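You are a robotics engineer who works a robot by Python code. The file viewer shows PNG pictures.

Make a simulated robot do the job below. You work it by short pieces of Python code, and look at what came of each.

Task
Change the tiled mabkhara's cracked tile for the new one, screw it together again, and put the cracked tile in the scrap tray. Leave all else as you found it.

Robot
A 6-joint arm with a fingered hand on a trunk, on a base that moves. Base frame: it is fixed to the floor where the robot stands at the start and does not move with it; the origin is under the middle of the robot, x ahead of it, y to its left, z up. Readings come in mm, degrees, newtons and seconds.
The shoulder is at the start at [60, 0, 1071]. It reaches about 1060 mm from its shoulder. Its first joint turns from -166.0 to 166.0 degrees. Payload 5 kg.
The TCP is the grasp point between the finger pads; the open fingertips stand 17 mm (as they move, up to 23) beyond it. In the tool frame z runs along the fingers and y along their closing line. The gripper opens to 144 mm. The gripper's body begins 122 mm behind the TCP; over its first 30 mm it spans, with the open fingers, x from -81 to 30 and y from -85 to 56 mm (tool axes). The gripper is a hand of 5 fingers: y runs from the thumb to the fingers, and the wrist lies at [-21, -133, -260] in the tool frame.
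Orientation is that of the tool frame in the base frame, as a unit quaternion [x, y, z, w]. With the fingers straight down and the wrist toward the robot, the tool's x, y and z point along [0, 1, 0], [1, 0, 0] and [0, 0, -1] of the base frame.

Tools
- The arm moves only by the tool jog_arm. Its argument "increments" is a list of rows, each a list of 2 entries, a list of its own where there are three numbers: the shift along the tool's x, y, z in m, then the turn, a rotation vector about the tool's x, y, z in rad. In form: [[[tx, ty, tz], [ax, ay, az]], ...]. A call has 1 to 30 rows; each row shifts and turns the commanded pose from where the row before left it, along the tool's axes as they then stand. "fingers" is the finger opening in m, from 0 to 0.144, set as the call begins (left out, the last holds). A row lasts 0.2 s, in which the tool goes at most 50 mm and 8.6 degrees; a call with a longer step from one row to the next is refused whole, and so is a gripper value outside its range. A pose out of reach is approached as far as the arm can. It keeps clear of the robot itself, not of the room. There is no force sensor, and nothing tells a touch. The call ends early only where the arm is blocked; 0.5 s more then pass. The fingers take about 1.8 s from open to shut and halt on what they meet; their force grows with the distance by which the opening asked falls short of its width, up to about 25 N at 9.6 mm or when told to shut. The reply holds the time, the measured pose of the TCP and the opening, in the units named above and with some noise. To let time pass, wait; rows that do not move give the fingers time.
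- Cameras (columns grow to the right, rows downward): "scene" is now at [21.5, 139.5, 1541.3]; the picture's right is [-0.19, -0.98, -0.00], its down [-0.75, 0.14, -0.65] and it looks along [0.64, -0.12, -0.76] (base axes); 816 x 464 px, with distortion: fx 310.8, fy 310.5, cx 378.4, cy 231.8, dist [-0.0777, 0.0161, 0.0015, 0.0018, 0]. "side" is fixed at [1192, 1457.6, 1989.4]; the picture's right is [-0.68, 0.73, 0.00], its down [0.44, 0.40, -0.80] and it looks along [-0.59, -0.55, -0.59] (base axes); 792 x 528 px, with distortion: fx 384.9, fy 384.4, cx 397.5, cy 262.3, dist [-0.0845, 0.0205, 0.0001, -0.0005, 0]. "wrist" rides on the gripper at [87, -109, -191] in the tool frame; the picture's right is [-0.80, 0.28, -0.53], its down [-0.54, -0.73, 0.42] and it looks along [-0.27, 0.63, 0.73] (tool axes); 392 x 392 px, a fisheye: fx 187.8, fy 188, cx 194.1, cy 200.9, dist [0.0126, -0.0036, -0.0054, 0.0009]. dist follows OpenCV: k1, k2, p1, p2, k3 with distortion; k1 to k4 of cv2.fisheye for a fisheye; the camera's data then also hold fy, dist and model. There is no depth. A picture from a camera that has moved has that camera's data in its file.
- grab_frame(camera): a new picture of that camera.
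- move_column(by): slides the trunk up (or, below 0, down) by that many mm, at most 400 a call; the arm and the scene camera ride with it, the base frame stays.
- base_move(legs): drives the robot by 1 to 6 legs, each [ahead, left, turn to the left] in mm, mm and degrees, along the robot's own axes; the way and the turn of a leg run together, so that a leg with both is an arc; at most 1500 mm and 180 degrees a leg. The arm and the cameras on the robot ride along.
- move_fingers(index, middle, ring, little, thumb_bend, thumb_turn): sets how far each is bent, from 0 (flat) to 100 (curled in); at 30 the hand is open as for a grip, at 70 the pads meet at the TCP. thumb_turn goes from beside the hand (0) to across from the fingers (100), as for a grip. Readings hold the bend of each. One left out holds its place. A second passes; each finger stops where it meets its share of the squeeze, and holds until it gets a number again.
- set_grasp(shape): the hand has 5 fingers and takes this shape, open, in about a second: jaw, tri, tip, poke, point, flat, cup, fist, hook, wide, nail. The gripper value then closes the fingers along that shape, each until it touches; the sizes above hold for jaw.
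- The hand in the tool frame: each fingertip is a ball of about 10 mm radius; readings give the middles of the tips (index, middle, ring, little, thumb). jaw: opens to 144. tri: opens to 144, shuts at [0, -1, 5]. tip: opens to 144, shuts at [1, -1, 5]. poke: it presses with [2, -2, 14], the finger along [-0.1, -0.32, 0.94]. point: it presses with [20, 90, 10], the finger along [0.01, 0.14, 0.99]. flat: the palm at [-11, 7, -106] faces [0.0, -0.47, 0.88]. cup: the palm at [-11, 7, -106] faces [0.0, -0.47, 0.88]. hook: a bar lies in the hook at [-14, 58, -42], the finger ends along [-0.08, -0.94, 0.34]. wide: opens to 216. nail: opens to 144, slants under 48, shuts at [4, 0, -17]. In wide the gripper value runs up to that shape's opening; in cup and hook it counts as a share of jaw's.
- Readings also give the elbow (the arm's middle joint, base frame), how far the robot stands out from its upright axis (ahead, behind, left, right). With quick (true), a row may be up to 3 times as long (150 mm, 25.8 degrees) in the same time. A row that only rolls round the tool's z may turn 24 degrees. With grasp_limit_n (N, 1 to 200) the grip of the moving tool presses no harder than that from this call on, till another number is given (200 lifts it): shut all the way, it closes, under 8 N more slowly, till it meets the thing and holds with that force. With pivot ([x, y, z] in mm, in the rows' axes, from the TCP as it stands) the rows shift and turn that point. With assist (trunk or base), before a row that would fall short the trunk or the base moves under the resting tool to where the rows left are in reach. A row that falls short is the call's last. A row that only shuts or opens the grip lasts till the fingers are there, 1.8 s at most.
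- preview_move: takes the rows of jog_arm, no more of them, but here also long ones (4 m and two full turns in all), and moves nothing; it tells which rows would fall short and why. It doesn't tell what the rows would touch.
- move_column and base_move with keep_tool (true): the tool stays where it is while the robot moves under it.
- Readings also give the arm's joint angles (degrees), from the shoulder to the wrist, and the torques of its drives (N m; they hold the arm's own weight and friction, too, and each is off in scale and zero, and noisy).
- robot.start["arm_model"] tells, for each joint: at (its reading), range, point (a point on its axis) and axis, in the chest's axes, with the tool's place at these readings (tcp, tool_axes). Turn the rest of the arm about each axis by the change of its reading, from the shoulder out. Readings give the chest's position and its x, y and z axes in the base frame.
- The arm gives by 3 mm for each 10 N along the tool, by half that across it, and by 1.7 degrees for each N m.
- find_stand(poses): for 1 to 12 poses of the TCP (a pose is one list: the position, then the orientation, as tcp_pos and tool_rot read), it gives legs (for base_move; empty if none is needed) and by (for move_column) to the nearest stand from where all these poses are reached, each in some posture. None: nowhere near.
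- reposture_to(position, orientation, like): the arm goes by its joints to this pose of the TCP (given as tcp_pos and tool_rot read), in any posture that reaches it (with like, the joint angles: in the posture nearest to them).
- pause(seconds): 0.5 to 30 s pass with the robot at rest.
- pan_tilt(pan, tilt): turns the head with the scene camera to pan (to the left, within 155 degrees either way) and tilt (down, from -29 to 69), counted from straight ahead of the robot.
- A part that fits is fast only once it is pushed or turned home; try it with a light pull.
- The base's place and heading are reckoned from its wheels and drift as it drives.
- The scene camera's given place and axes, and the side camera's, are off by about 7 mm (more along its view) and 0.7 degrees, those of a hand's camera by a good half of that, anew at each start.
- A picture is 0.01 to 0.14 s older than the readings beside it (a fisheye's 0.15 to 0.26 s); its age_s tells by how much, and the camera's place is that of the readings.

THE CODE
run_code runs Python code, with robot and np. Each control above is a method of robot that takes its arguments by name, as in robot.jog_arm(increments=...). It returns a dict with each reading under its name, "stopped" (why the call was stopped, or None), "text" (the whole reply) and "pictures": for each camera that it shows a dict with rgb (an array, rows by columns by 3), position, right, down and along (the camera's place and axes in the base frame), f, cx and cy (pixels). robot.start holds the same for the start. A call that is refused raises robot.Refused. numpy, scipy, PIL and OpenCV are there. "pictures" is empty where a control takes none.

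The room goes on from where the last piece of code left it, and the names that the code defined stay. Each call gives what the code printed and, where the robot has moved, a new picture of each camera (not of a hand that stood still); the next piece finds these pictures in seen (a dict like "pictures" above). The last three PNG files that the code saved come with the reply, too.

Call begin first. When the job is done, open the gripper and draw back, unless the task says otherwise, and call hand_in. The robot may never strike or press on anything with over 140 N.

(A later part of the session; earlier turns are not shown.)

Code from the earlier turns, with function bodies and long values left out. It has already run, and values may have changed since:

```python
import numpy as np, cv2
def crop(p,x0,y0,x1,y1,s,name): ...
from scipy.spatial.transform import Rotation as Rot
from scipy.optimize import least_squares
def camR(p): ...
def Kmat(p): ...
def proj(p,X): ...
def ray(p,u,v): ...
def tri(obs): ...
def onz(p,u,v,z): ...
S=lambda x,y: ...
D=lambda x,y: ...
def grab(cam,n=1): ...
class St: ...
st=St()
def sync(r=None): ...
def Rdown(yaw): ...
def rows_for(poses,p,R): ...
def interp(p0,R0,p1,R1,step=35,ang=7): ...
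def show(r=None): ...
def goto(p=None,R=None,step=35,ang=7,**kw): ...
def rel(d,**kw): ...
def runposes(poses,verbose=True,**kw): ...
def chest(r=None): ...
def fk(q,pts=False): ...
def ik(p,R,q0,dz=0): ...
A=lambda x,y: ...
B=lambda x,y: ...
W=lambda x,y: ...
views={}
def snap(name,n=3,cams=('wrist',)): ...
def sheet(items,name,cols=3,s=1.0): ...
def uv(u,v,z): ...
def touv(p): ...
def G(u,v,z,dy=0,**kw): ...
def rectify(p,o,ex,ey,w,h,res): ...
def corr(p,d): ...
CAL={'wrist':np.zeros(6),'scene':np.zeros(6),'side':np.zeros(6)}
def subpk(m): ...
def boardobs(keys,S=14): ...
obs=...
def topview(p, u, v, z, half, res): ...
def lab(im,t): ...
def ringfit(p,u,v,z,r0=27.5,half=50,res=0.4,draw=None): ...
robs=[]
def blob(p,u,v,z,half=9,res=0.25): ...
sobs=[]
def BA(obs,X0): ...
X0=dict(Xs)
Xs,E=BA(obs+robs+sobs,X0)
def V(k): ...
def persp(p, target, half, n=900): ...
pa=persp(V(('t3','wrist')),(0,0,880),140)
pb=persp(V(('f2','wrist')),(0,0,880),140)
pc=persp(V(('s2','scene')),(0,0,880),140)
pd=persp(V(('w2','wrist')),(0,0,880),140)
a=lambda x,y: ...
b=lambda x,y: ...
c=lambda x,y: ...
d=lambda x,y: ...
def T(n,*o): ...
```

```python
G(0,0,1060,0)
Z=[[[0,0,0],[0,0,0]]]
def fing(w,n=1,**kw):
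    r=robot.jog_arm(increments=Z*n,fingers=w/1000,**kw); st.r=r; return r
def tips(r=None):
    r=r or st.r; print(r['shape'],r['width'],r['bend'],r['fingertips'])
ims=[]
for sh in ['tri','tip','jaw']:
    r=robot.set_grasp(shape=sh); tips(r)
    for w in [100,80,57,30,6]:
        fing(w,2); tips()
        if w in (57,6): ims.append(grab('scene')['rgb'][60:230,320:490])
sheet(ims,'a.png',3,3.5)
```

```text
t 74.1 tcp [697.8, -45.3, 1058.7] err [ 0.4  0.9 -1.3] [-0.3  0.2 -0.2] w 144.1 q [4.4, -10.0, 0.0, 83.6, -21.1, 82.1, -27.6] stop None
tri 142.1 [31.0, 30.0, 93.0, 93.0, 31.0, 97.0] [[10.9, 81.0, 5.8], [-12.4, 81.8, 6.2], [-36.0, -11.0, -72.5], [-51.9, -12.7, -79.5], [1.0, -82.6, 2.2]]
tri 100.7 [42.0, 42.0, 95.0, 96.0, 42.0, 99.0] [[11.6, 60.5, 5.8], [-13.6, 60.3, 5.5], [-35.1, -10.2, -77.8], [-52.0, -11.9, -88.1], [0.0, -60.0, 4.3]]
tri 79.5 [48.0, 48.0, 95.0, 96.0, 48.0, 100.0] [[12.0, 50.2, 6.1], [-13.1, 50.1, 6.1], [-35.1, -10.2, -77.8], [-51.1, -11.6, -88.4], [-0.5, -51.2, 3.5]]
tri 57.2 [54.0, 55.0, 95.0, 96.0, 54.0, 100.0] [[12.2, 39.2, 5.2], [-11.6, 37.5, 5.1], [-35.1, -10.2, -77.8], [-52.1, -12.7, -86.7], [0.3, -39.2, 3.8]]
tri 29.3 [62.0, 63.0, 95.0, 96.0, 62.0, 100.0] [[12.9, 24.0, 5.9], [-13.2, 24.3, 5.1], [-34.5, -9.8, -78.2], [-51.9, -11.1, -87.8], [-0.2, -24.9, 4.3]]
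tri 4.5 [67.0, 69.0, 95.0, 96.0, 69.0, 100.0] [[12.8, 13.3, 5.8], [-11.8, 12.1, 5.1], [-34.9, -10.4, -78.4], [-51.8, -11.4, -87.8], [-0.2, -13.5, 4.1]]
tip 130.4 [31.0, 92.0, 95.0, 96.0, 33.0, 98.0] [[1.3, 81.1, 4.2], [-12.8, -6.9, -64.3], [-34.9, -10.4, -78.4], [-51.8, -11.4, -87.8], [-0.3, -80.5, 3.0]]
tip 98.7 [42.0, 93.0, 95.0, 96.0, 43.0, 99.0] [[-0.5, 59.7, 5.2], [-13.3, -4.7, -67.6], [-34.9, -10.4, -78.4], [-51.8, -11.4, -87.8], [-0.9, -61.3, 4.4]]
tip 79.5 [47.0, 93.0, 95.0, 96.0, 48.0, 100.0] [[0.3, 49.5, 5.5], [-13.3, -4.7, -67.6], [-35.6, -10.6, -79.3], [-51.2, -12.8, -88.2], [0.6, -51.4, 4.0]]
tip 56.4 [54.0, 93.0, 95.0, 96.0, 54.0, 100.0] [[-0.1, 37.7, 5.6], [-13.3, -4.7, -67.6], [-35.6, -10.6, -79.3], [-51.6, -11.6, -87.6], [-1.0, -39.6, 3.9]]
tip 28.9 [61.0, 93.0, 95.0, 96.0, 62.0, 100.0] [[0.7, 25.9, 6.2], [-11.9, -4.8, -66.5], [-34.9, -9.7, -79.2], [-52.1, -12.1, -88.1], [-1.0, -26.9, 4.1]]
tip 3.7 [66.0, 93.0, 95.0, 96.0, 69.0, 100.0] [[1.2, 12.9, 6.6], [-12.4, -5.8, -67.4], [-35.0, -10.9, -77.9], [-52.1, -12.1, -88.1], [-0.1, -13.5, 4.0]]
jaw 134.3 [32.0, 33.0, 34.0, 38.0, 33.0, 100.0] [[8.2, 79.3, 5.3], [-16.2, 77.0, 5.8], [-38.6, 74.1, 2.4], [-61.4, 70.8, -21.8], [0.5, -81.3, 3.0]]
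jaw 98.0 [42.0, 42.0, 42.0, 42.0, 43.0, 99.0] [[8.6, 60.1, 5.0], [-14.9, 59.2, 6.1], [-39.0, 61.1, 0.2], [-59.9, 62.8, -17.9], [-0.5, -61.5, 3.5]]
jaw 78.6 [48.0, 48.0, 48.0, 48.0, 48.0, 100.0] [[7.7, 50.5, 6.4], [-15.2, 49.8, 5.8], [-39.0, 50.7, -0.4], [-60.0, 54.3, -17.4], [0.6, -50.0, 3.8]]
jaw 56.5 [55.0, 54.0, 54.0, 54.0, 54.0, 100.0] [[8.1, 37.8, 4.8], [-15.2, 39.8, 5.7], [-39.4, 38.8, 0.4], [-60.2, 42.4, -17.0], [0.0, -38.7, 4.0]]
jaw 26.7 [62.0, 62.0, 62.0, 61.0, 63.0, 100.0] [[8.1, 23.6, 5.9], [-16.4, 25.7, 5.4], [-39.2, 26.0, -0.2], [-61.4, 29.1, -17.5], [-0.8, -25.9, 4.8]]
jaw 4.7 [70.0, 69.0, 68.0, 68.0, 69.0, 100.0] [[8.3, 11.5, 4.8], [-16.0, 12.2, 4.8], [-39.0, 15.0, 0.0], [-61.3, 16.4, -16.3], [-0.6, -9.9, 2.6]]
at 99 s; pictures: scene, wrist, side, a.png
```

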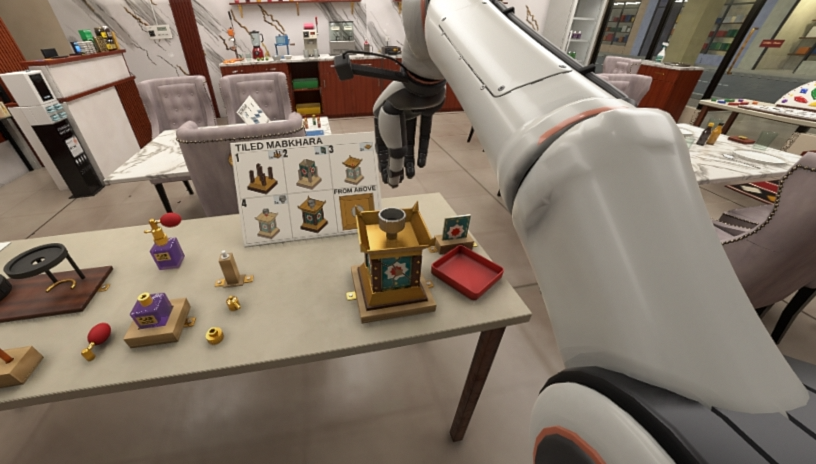

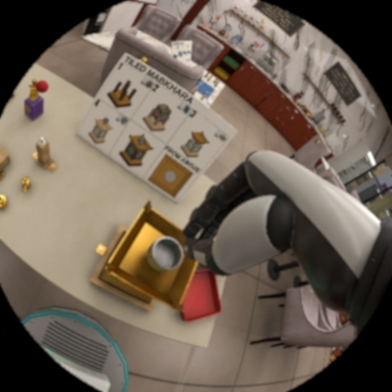

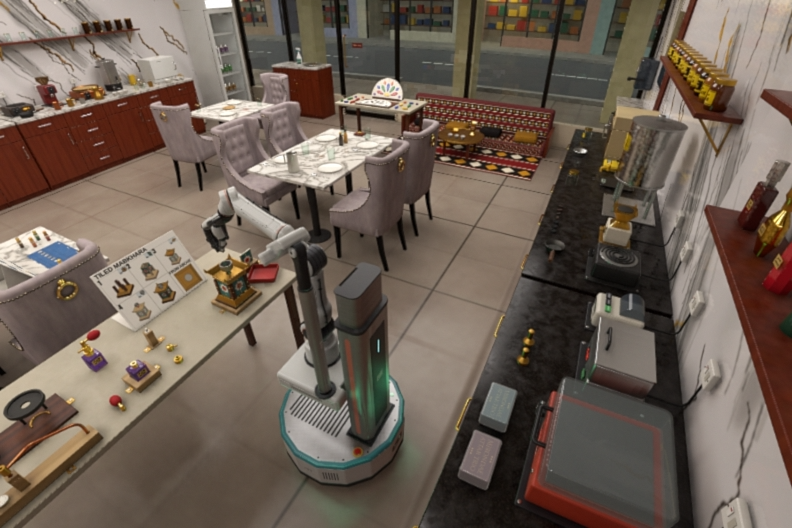

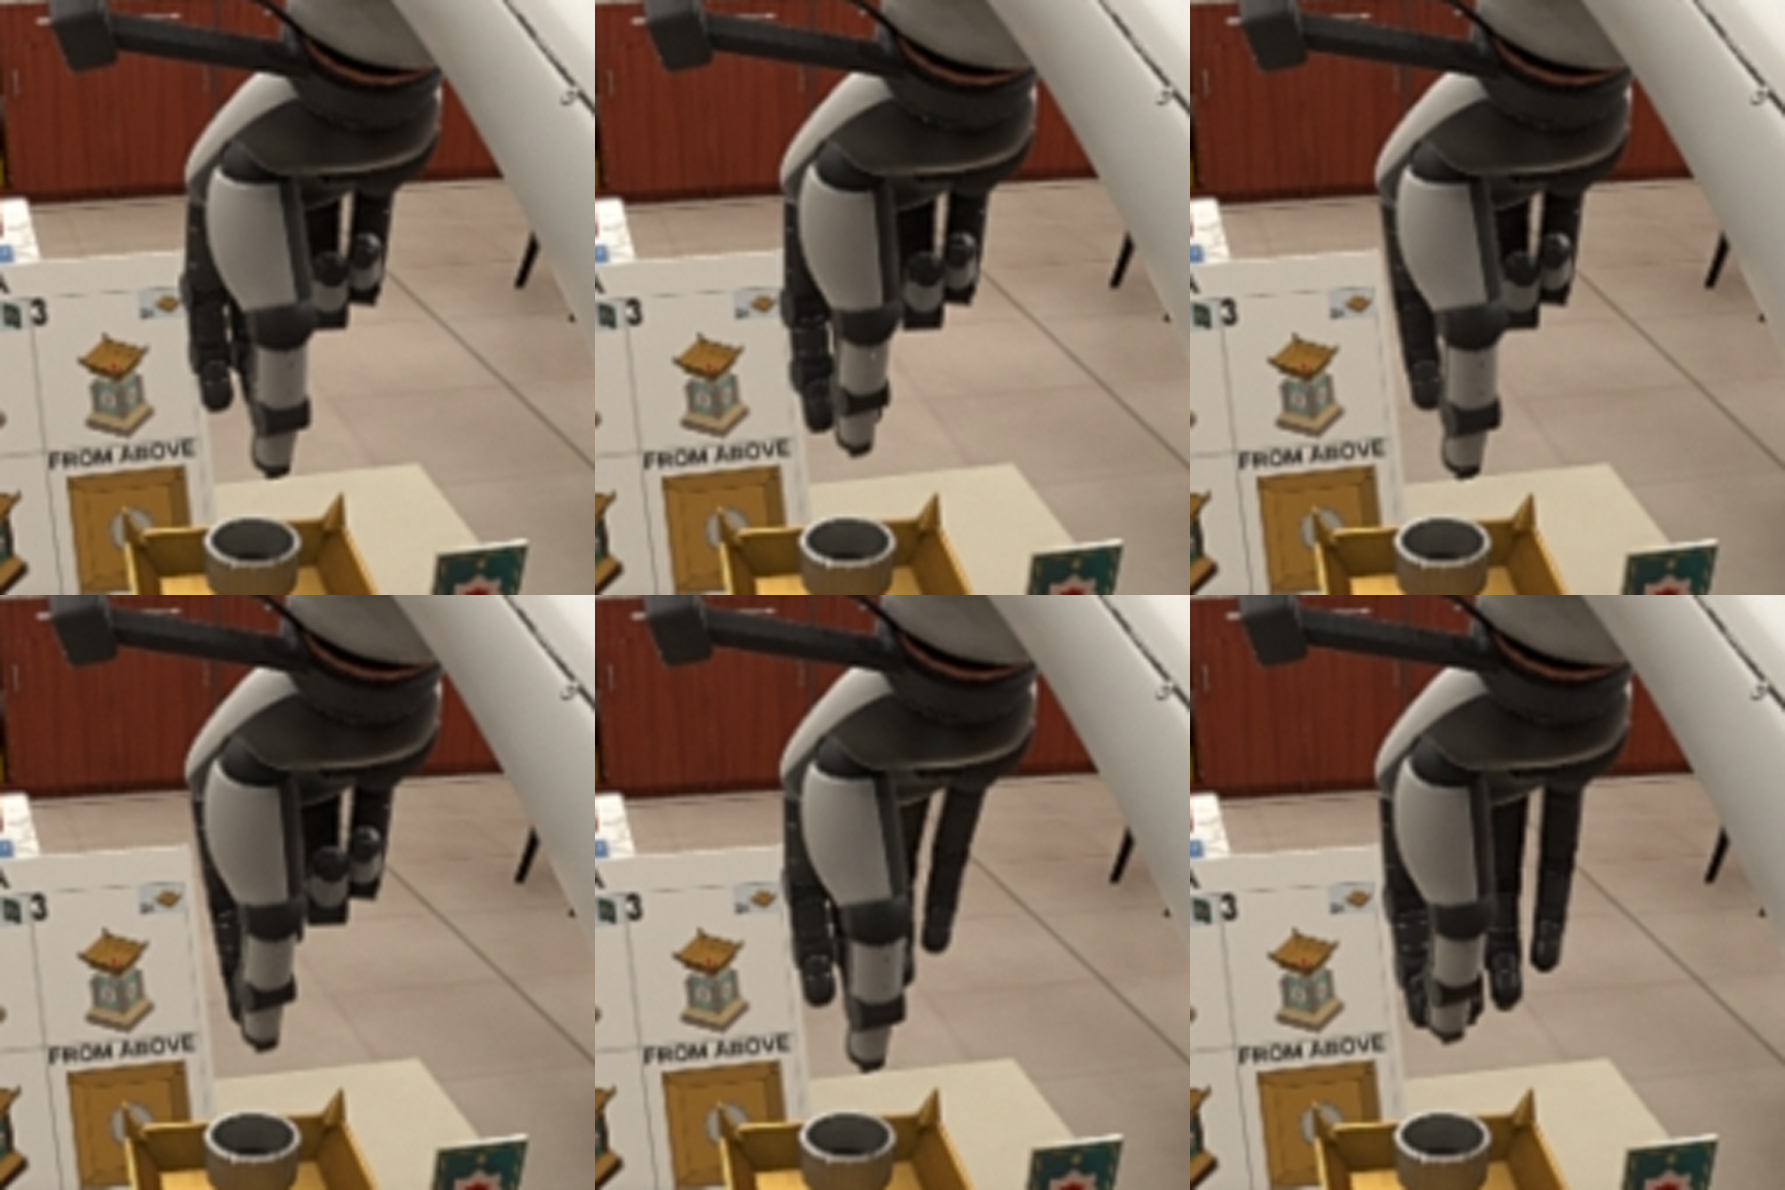

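```python
r=robot.set_grasp(shape='tri'); fing(78,2)
G(0,0,1010,-85)
G(0,0,967,-85,step=15)
snap('g0',3,('wrist','scene'))
def look(name,target,half,n=700,cams=('wrist','scene'),fn='a.png'):
    ps=[persp(V((name,c)),target,half,n) for c in cams]; sheet([p['rgb'] for p in ps],fn,len(ps)); return ps
look('g0',(0,0,960),90); tips(); print(touv(st.r['tcp_pos']))
```

```text
t 105.6 tcp [697.7, -45.0, 1011.0] err [0.3 1.2 1. ] [-0.1 -0.1 -0.2] w 77.1 q [-14.9, 6.6, 0.0, 72.8, -86.0, 131.9, 43.6] stop None
t 106.7 tcp [697.3, -44.7, 966.3] err [-0.1  1.5 -0.7] [ 0.   0.  -0.1] w 77.1 q [-14.9, 5.1, 0.0, 80.8, -80.0, 123.6, 52.7] stop None
tri 77.1 [48.0, 48.0, 95.0, 96.0, 49.0, 100.0] [[11.5, 47.7, 5.6], [-12.8, 49.0, 6.6], [-34.7, -10.5, -78.1], [-51.4, -12.2, -88.4], [0.2, -49.8, 4.3]]
[ -1.5   0.3 966.3]
at 107 s; pictures: scene, wrist, side, a.png
```

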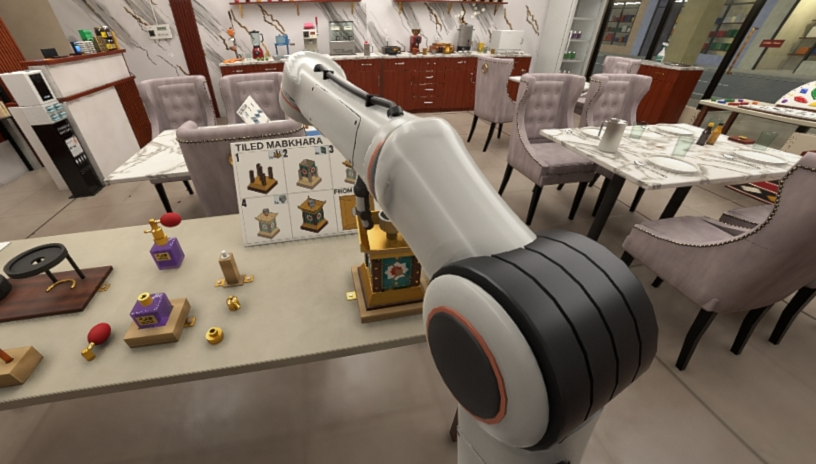

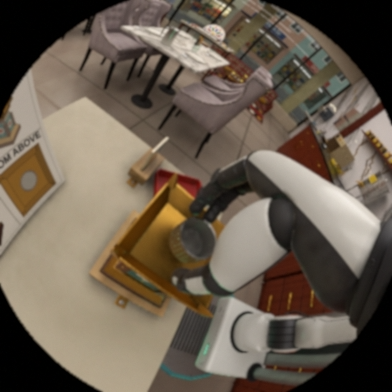

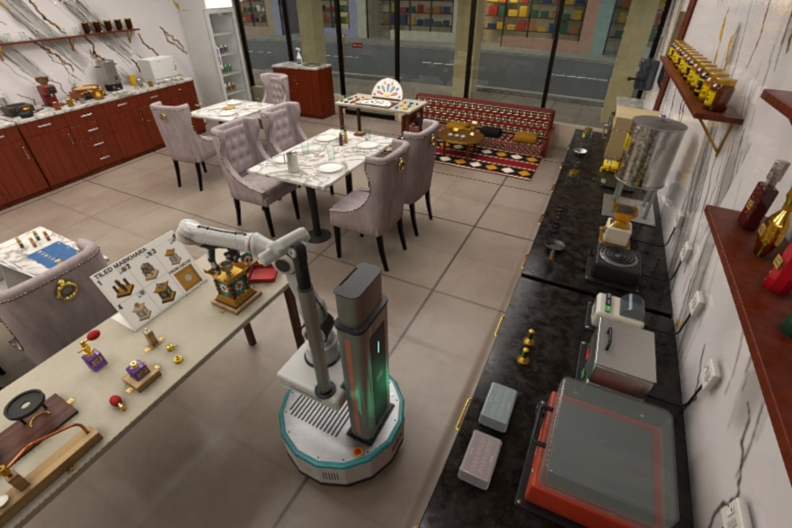

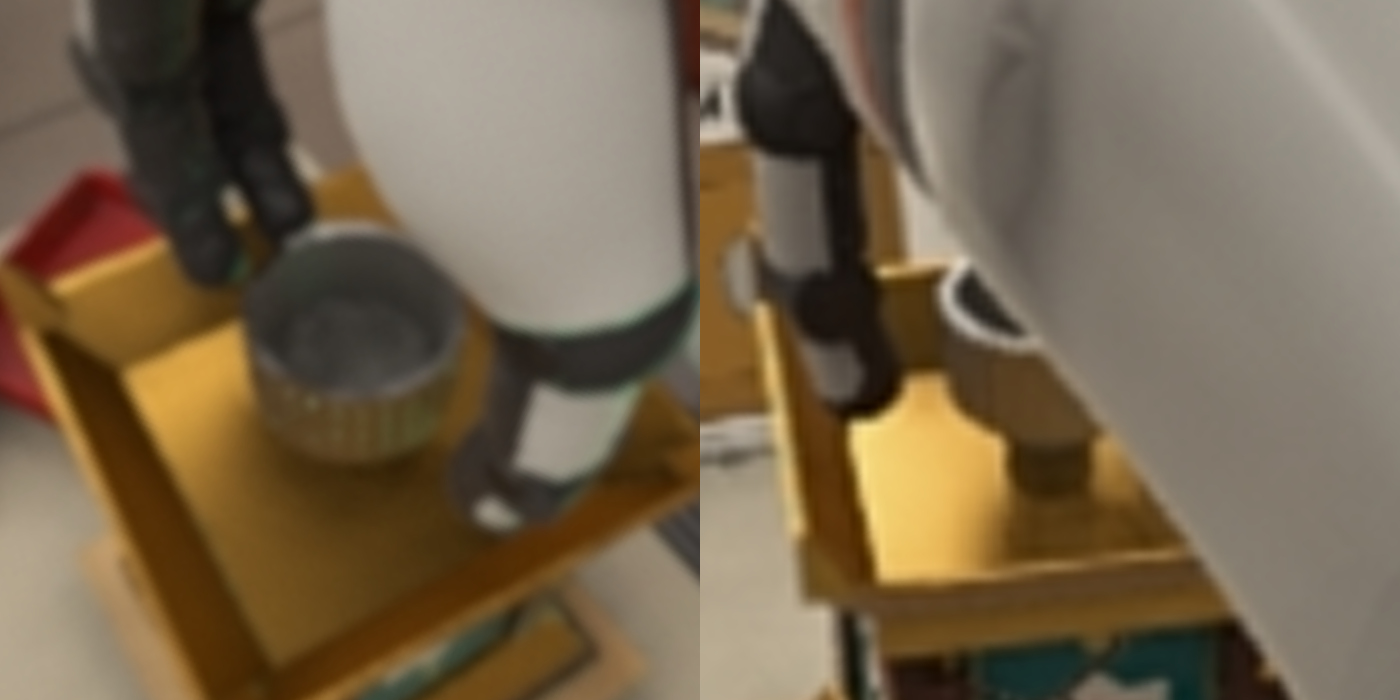

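```python
def meas(n=6):
    rs=[robot.grab_frame(camera='wrist') for i in range(n)]
    if 'tcp_pos' not in rs[0]: rs=[robot.pause(seconds=0.5) for i in range(n)]
    st.r=rs[-1] if 'joint angles' in rs[-1] else st.r
    return np.mean([r['tcp_pos'] for r in rs],0),Rot.from_quat([r['tool_rot'] for r in rs]).mean(),np.mean([r['fingertips'] for r in rs],0),np.mean([r['joint torques'] for r in rs],0)
def resync():
    p,R,_,_=meas(); print('resync',p-st.p,np.degrees((R*st.R.inv()).as_rotvec())); st.p,st.R=p,R
def state(t=''):
    p,R,ft,tq=meas(); print(t,'uv',touv(p),'err',touv(p)-touv(st.p),np.degrees((R*st.R.inv()).as_rotvec()),'w',st.r['width'],'tips',ft[[0,1,4]].ravel(),'tq',tq); return p,R,ft,tq
resync(); G(0,0,967,-85); state('open')
fing(0,1,grasp_limit_n=200); state('shut')
snap('g1',3,('wrist',))
G(0,0,967.3,-60,ang=4); state(); snap('g2',3,('wrist',))
G(0,0,967.6,-35,ang=4); state(); snap('g3',3,('wrist','scene'))
def wcrop(n,box=(130,170,260,300)): return views[(n,'wrist')]['rgb'][box[1]:box[3],box[0]:box[2]]
sheet([wcrop(n) for n in ['g1','g2','g3']],'a.png',3,5)
```

```text
resync [0.5 1.7 1.9] [ 0.  -0.  -0.1]
t 110.8 tcp [696.5, -45.8, 965.5] err [-0.9  0.4 -1.5] [ 0.2  0.1 -0.2] w 77.1 q [-14.7, 5.3, 0.0, 80.8, -79.8, 123.3, 52.8] stop None
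open uv [ -0.6  -0.9 965.5] err [-0.6 -0.9 -1.5] [ 0.1  0.1 -0.2] w 77.1 tips [ 11.5  47.7   5.6 -12.8  49.    6.6   0.2 -49.8   4.3] tq [ -0.5 -20.1  -0.7 -14.5  -2.2  -1.4   0.1]
shut uv [ -0.4  -0.6 965.1] err [-0.4 -0.6 -1.9] [ 0.1  0.1 -0.3] w 43.2 tips [ 13.2  30.4   5.3 -12.7  31.5   4.6  -0.3 -35.9   4.5] tq [ -0.1 -20.9  -0.6 -14.8  -2.5  -1.5   0.1]
t 120.8 tcp [697.0, -46.1, 965.1] err [-0.4  0.1 -2.2] [ 0.1  0.3 -0.3] w 42.8 q [-13.3, -4.0, 0.0, 91.1, -66.5, 99.7, 44.5] stop None
 uv [  1.   -1.1 965.8] err [ 1.  -1.1 -1.5] [-0.   0.4  0.2] w 42.6 tips [ 12.6  29.9   5.8 -12.4  31.    4.5  -0.3 -35.9   4.5] tq [  0.1 -18.4  -0.5 -15.6  -2.5  -1.2  -0. ]
t 126.0 tcp [696.9, -47.4, 965.9] err [-0.5 -1.2 -1.7] [ 0.1  0.3 -0.1] w 42.6 q [-7.9, -11.2, 0.0, 98.1, -49.4, 79.0, 25.7] stop None
 uv [  1.   -0.8 966. ] err [ 1.  -0.8 -1.6] [-0.1  0.2 -0.2] w 42.6 tips [ 12.3  29.7   6.  -12.2  30.8   4.5  -0.3 -35.9   4.5] tq [  1.4 -16.2  -0.6 -16.5  -2.3  -1.6  -0.1]
at 130 s; pictures: scene, wrist, side, a.png
```

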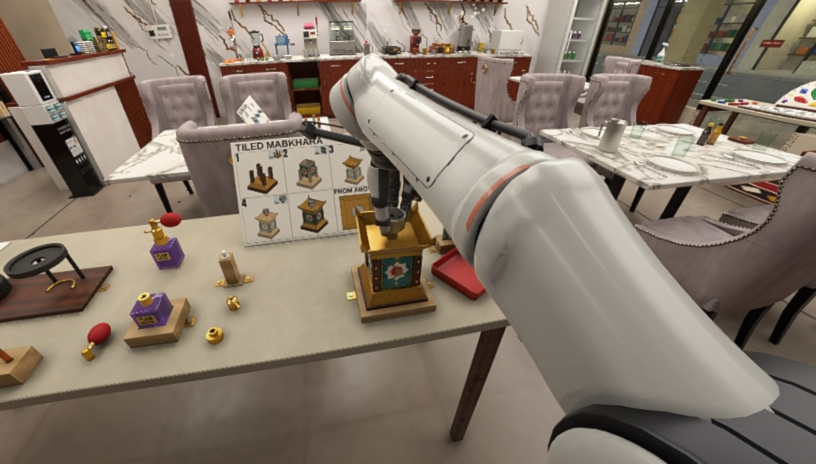

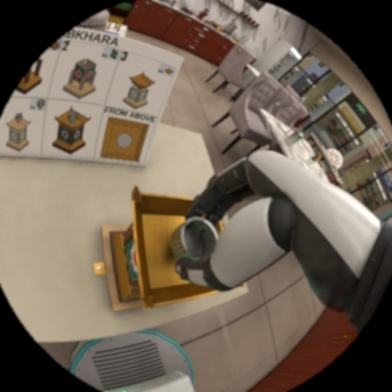

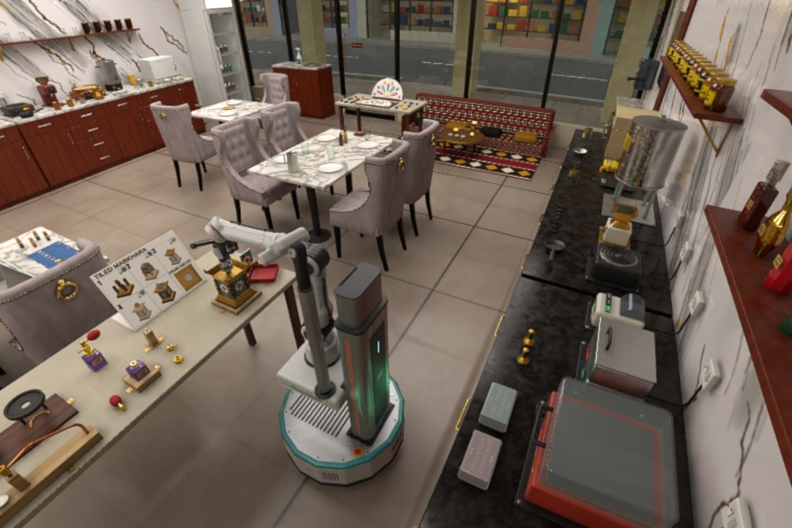

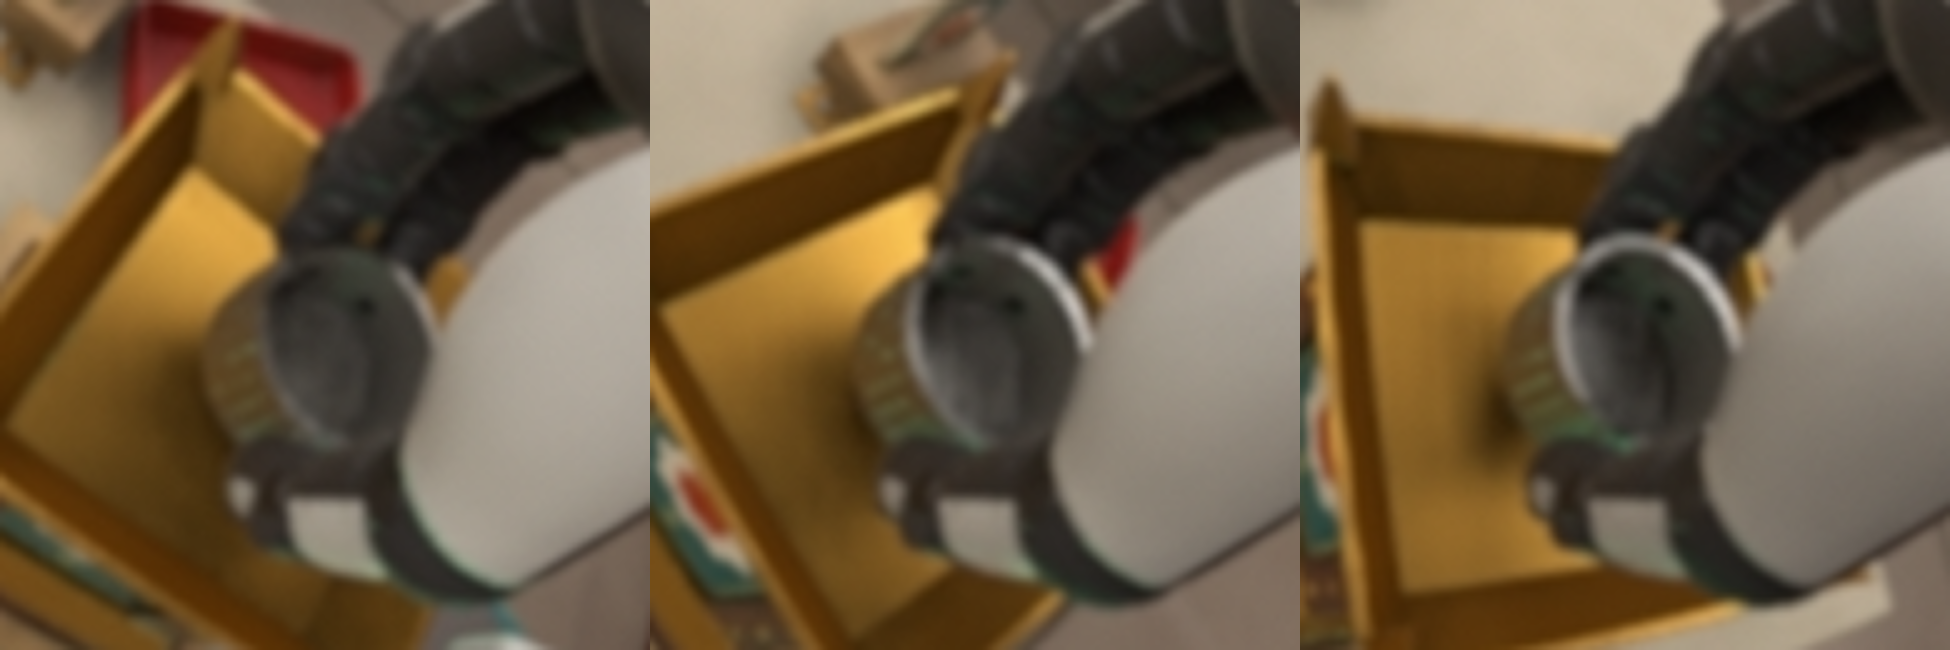

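```python
G(0,0,968.5,65,ang=6); state(); snap('g4',3,('wrist','scene'))
fing(76,2)
G(0,0,968.5,30,ang=8); snap('g5',4,('wrist','scene'))
def cupz(k):
    c,r,im=ringfit(V(k),0,0,980,r0=25.5); p=V(k); X=uv(*c); d=X-p['position']
    t=-((p['position']-st.O)[:2]@d[:2])/(d[:2]@d[:2]); return touv(p['position']+t*d)
for k in [('s2','scene'),('g4','scene'),('g5','scene')]: print(k,cupz(k))
sheet([persp(V(k),(0,0,950),70,600)['rgb'] for k in [('s2','scene'),('g4','scene'),('g5','scene')]],'a.png',3)
```

```text
t 133.3 tcp [698.7, -44.3, 966.6] err [ 1.3  1.9 -1.9] [-0.3 -0.2 -0.1] w 42.6 q [17.1, 4.6, 0.0, 81.6, 3.2, 106.4, -115.1] stop None
 uv [ -1.2   1.7 966.5] err [-1.2  1.7 -2. ] [ 0.3  0.1 -0. ] w 42.6 tips [ 12.3  29.7   6.  -12.2  30.8   4.5   0.2 -33.8   4.2] tq [  1.9 -20.5  -0.3 -16.5   1.8  -0.5  -0.2]
t 140.5 tcp [697.9, -45.5, 967.5] err [ 0.5  0.7 -1. ] [0.1 0.1 0.2] w 76.1 q [13.7, -7.4, 0.0, 94.3, 4.3, 79.1, -70.9] stop None
('s2', 'scene') [  0.1   0.3 978.5]
('g4', 'scene') [ -0.   -0.2 978. ]
('g5', 'scene') [ -0.   -0.2 977.9]
at 141 s; pictures: scene, wrist, side, a.png
```

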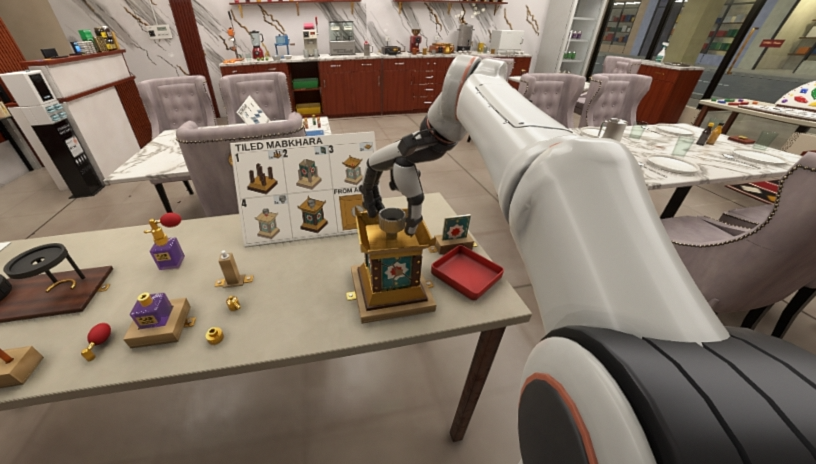

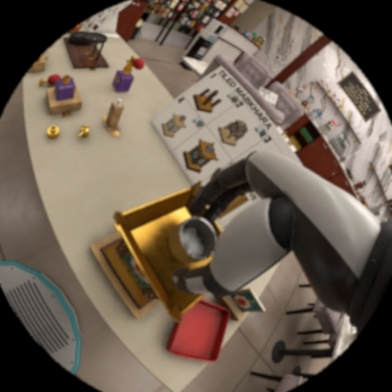

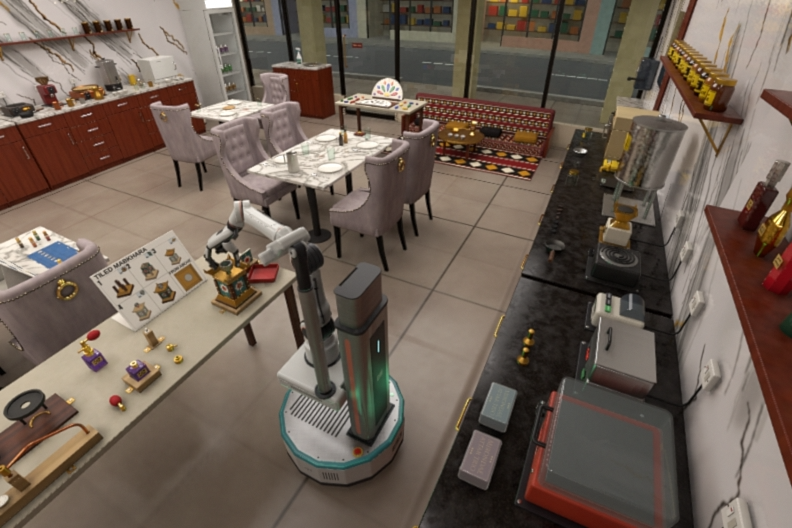

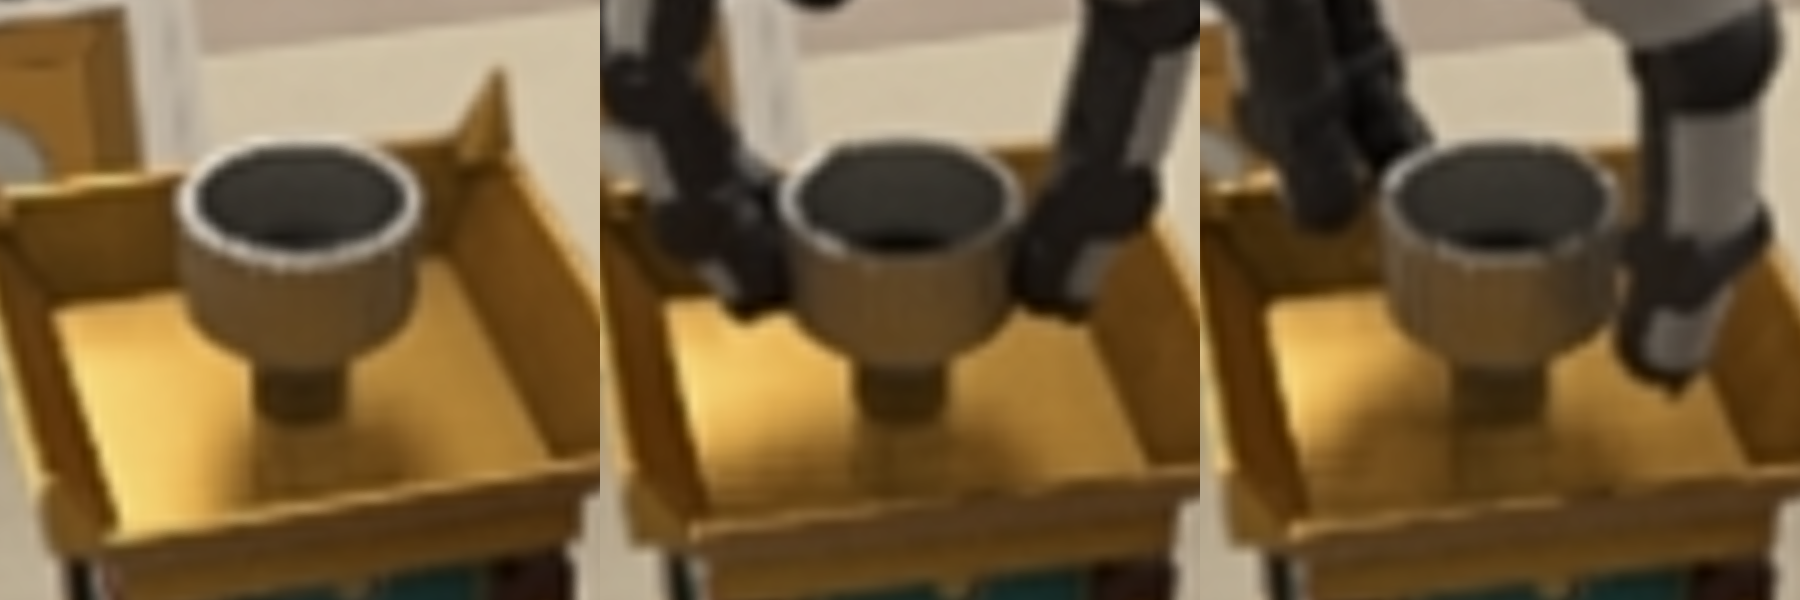

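```python
def shift(k0,k1,target,hw,hh,half=140,n=700,S=14):
    A_=persp(V(k0),(0,0,880),half,n);B_=persp(V(k1),(0,0,880),half,n); out=[]
    for t in target:
        x,y=proj(A_,uv(*t))[0].round().astype(int)
        g=lambda p:p['rgb'].astype(np.float32)
        m=cv2.matchTemplate(g(B_)[y-hh-S:y+hh+S+1,x-hw-S:x+hw+S+1],g(A_)[y-hh:y+hh+1,x-hw:x+hw+1],cv2.TM_CCOEFF_NORMED);s=subpk(m)
        out.append(None if s is None else (round((s[0]-S)*2*half/n,2),round((s[1]-S)*2*half/n,2),round(float(s[2]),2)))
    return out
tg=[(0,97,762),(-70,70,782),(-50,0,866),(-53,-45,860),(-60,60,935),(0,0,925),(-20,0,948),(0,0,978)]
for k in ['s','g4','g5']: print(k,shift(('s2','scene'),(k,'scene'),tg,35,28))
sheet([persp(V(k),(0,0,880),140,640)['rgb'] for k in [('s2','scene'),('g4','scene'),('g5','scene')]],'a.png',3)
```

```text
s [(np.float64(0.02), np.float64(-0.0), 0.98), None, (np.float64(-0.12), np.float64(-0.24), 0.99), (np.float64(0.08), np.float64(0.25), 1.0), (np.float64(-1.32), np.float64(-2.59), 0.92), (np.float64(0.11), np.float64(-0.14), 0.99), (np.float64(0.45), np.float64(-0.08), 0.99), (np.float64(0.11), np.float64(1.61), 0.71)]
g4 [(np.float64(0.03), np.float64(0.03), 0.97), None, (np.float64(0.17), np.float64(-0.04), 0.98), (np.float64(0.53), np.float64(-0.76), 0.99), (np.float64(0.23), np.float64(-1.78), 0.61), (np.float64(0.05), np.float64(-0.45), 0.99), (np.float64(0.29), np.float64(-0.43), 1.0), (np.float64(2.2), np.float64(2.03), 0.74)]
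g5 [(np.float64(0.03), np.float64(0.05), 0.98), None, (np.float64(0.2), np.float64(-0.02), 0.98), (np.float64(0.34), np.float64(0.15), 1.0), (np.float64(0.06), np.float64(-1.56), 0.63), (np.float64(-1.07), np.float64(0.18), 0.81), (np.float64(0.06), np.float64(-0.05), 0.99), (np.float64(0.9), np.float64(-0.84), 0.78)]
at 141 s; pictures: a.png
```

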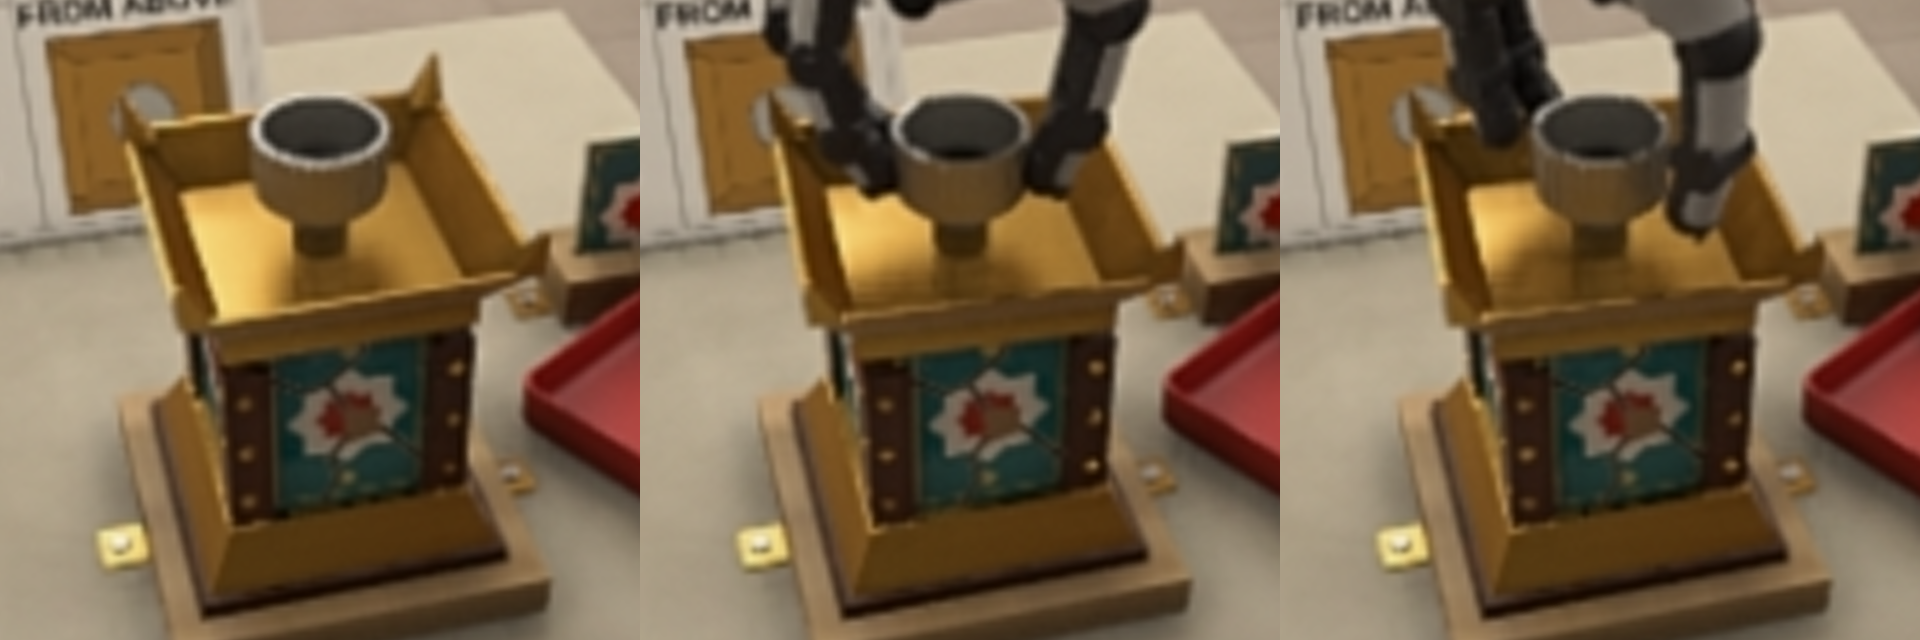

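```python
def tv(k,z,half=95,res=0.4,sq=None,u=0,v=0):
    im=topview(V(k),u,v,z,half,res).copy()
    for s in (sq or []):
        a,b=int(round((half-s)/res)),int(round((half+s)/res)); cv2.rectangle(im,(a,a),(b,b),(0,255,255),1)
    return lab(im,k)
sheet([tv((n,'wrist'),946,sq=[65]) for n in ['c-75','s','g0','g1','g2','g3','g4','g5']],'a.png',4)
```

```text
at 141 s; pictures: a.png
```

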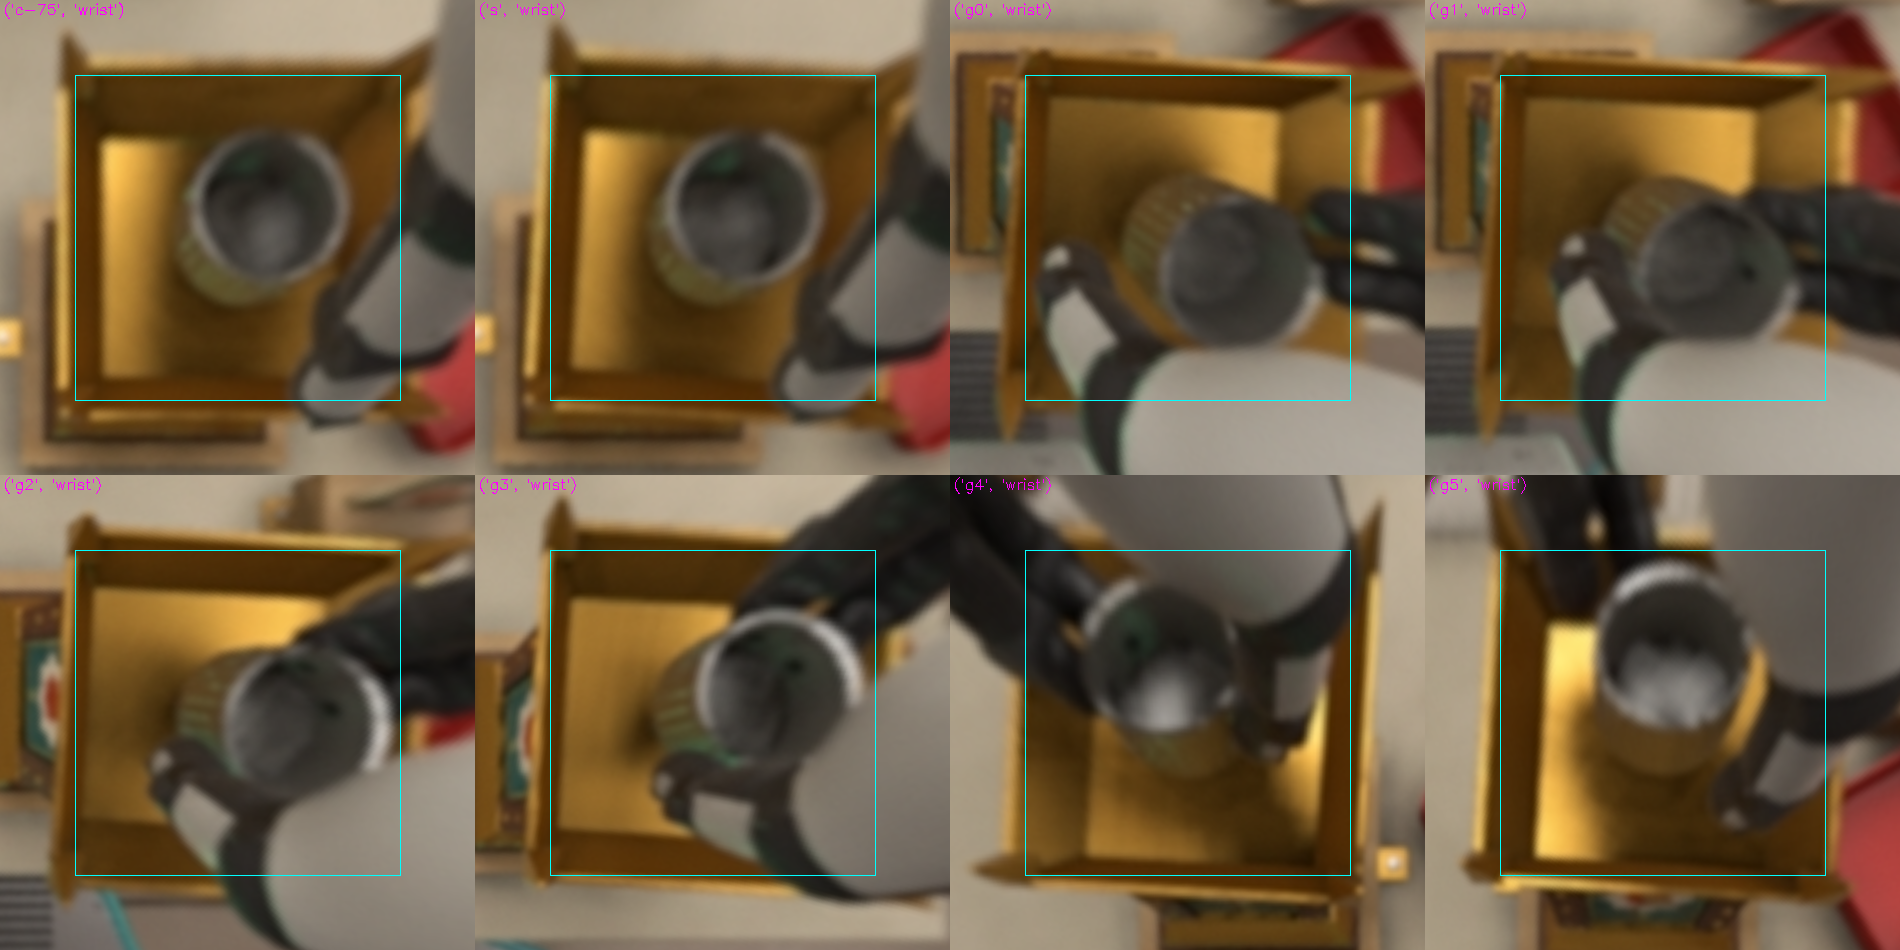

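```python
def cupshift(k,ref=('g4','scene'),z=978,S=40):
    A_=persp(V(ref),(0,0,950),70,560);B_=persp(V(k),(0,0,950),70,560)
    x,y=proj(A_,uv(0,0,z-8))[0].round().astype(int);hw,hh=80,95
    g=lambda p:p['rgb'].astype(np.float32)
    m=cv2.matchTemplate(g(B_)[y-hh-S:y+hh+S+1,x-hw-S:x+hw+S+1],g(A_)[y-hh:y+hh+1,x-hw:x+hw+1],cv2.TM_CCOEFF_NORMED);s=subpk(m)
    if s is None: return None
    cz=-(A_['down'][2]); return np.array([(s[0]-S)*.25,-(s[1]-S)*.25/cz/1.03,s[2]*100])
st.n=0; zc=968.
def stroke(z0,z1,a0=-85,a1=65,name=None):
    G(0,0,z0,a0,ang=8,verbose=False)
    if st.bad: return
    fing(0,1); G(0,0,z1,a1,ang=7,verbose=False)
    if st.bad: return
    print('w',st.r['width'],touv(st.r['tcp_pos'])); snap(name,4,('wrist','scene')); print(name,cupshift((name,'scene')))
stroke(968,969,name='u2')
fing(76,2)
stroke(968.5,970,name='u3')
sheet([persp(V((k,'scene')),(0,0,950),70,600)['rgb'] for k in ['g4','u2','u3']],'a.png',3)
```

```text
w 44.0 [ -0.6   2.2 968.2]
u2 [ 0.2  0.6 99. ]
w 43.1 [ -1.6   0.1 968.3]
u3 [ 0.2  1.5 98.2]
at 166 s; pictures: scene, wrist, side, a.png
```

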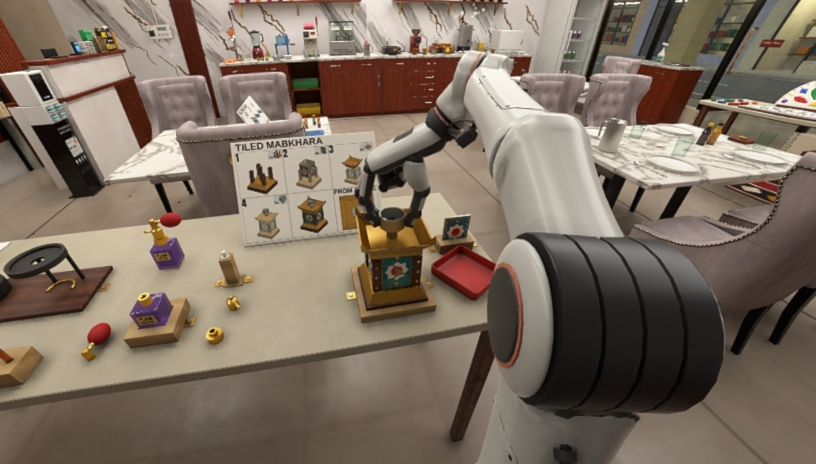

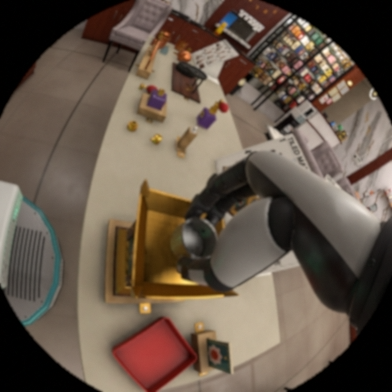

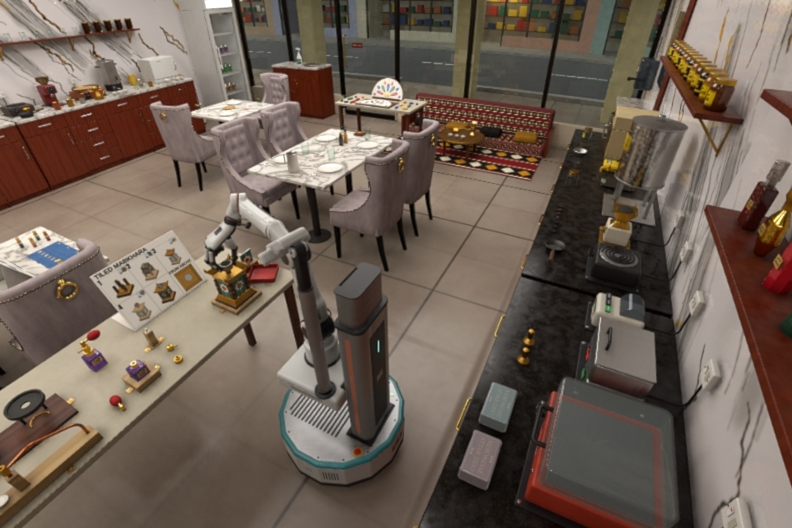

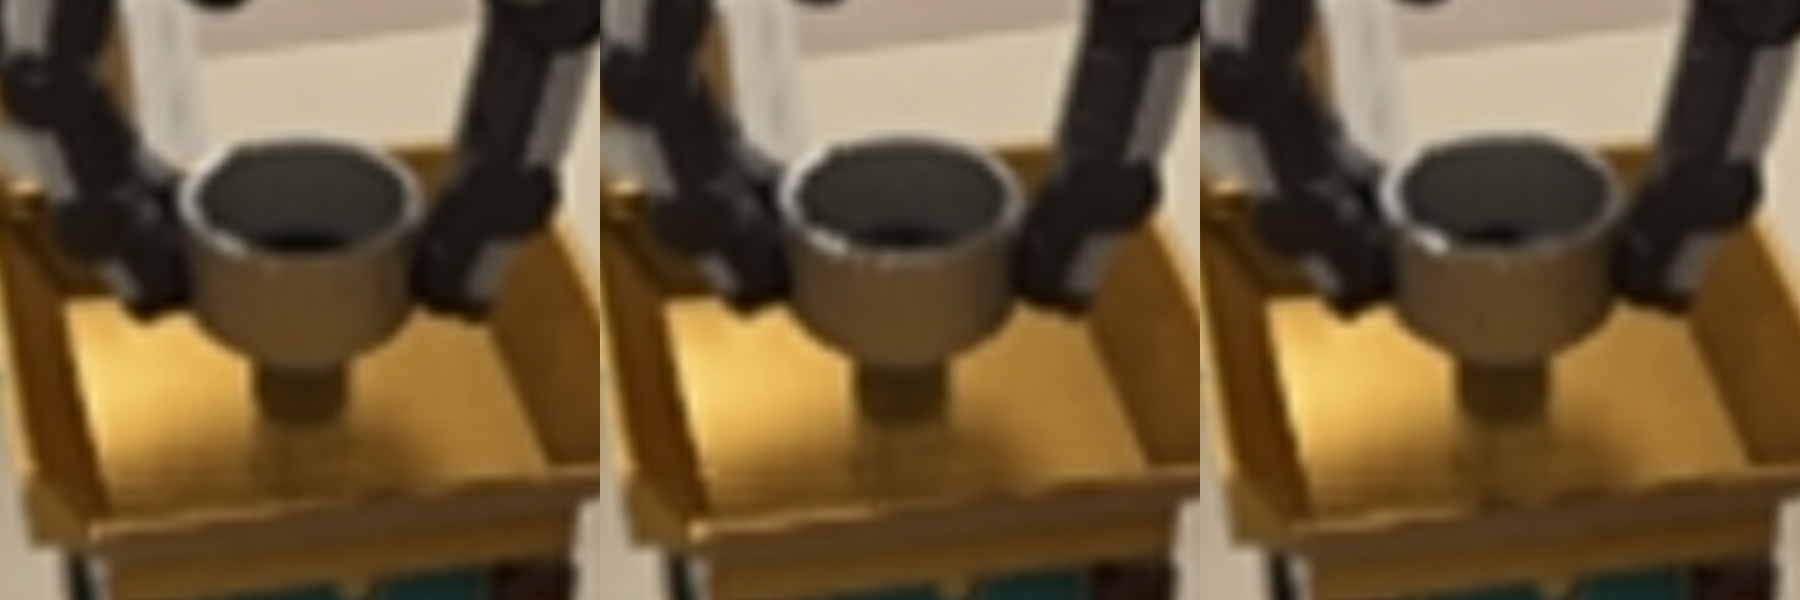

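```python
def pulltest(name,dz=3):
    z=st.p[2]; a=cupshift((name,'scene')); rel([0,0,dz],verbose=False); snap(name+'p',4,('wrist','scene')); b=cupshift((name+'p','scene')); print('pull',a,b,touv(st.r['tcp_pos']))
    free=b[1]-a[1]>dz*0.5
    if not free: rel([0,0,-dz],verbose=False)
    return free
free=pulltest('u3'); k=3
while not free and k<7:
    k+=1; fing(76,2); z=967.5+0.7*(k-1); stroke(z,z+1.2,name='u%d'%k)
    if st.bad: break
    free=pulltest('u%d'%k)
print(k,free)
sheet([persp(V((n,'scene')),(0,0,950),70,600)['rgb'] for n in ['g4','u%d'%k,'u%dp'%k]],'a.png',3)
```

```text
pull [ 0.2  1.5 98.2] [ 0.5  1.7 98.4] [ -1.4   0.2 968.7]
w 41.4 [ -1.1   0.5 970.7]
u4 [ 0.8  1.9 97.9]
pull [ 0.8  1.9 97.9] [ 0.7  2.  97.7] [ -1.1   0.5 971. ]
w 42.0 [  0.8  -0.  973.1]
u5 [ 1.   2.3 98.7]
pull [ 1.   2.3 98.7] [ 1.2  2.3 98.5] [  0.5  -0.  973.4]
w 41.3 [ -1.5   1.3 976. ]
u6 [ 0.6  3.1 96. ]
pull [ 0.6  3.1 96. ] [ 0.6  3.1 95.5] [ -1.4   1.3 976.4]
w 42.8 [ -2.1   0.3 977. ]
u7 [ 0.3  3.6 96.7]
pull [ 0.3  3.6 96.7] [ 0.2  3.5 96.7] [ -2.1   0.2 977.3]
7 False
at 227 s; pictures: scene, wrist, side, a.png
```

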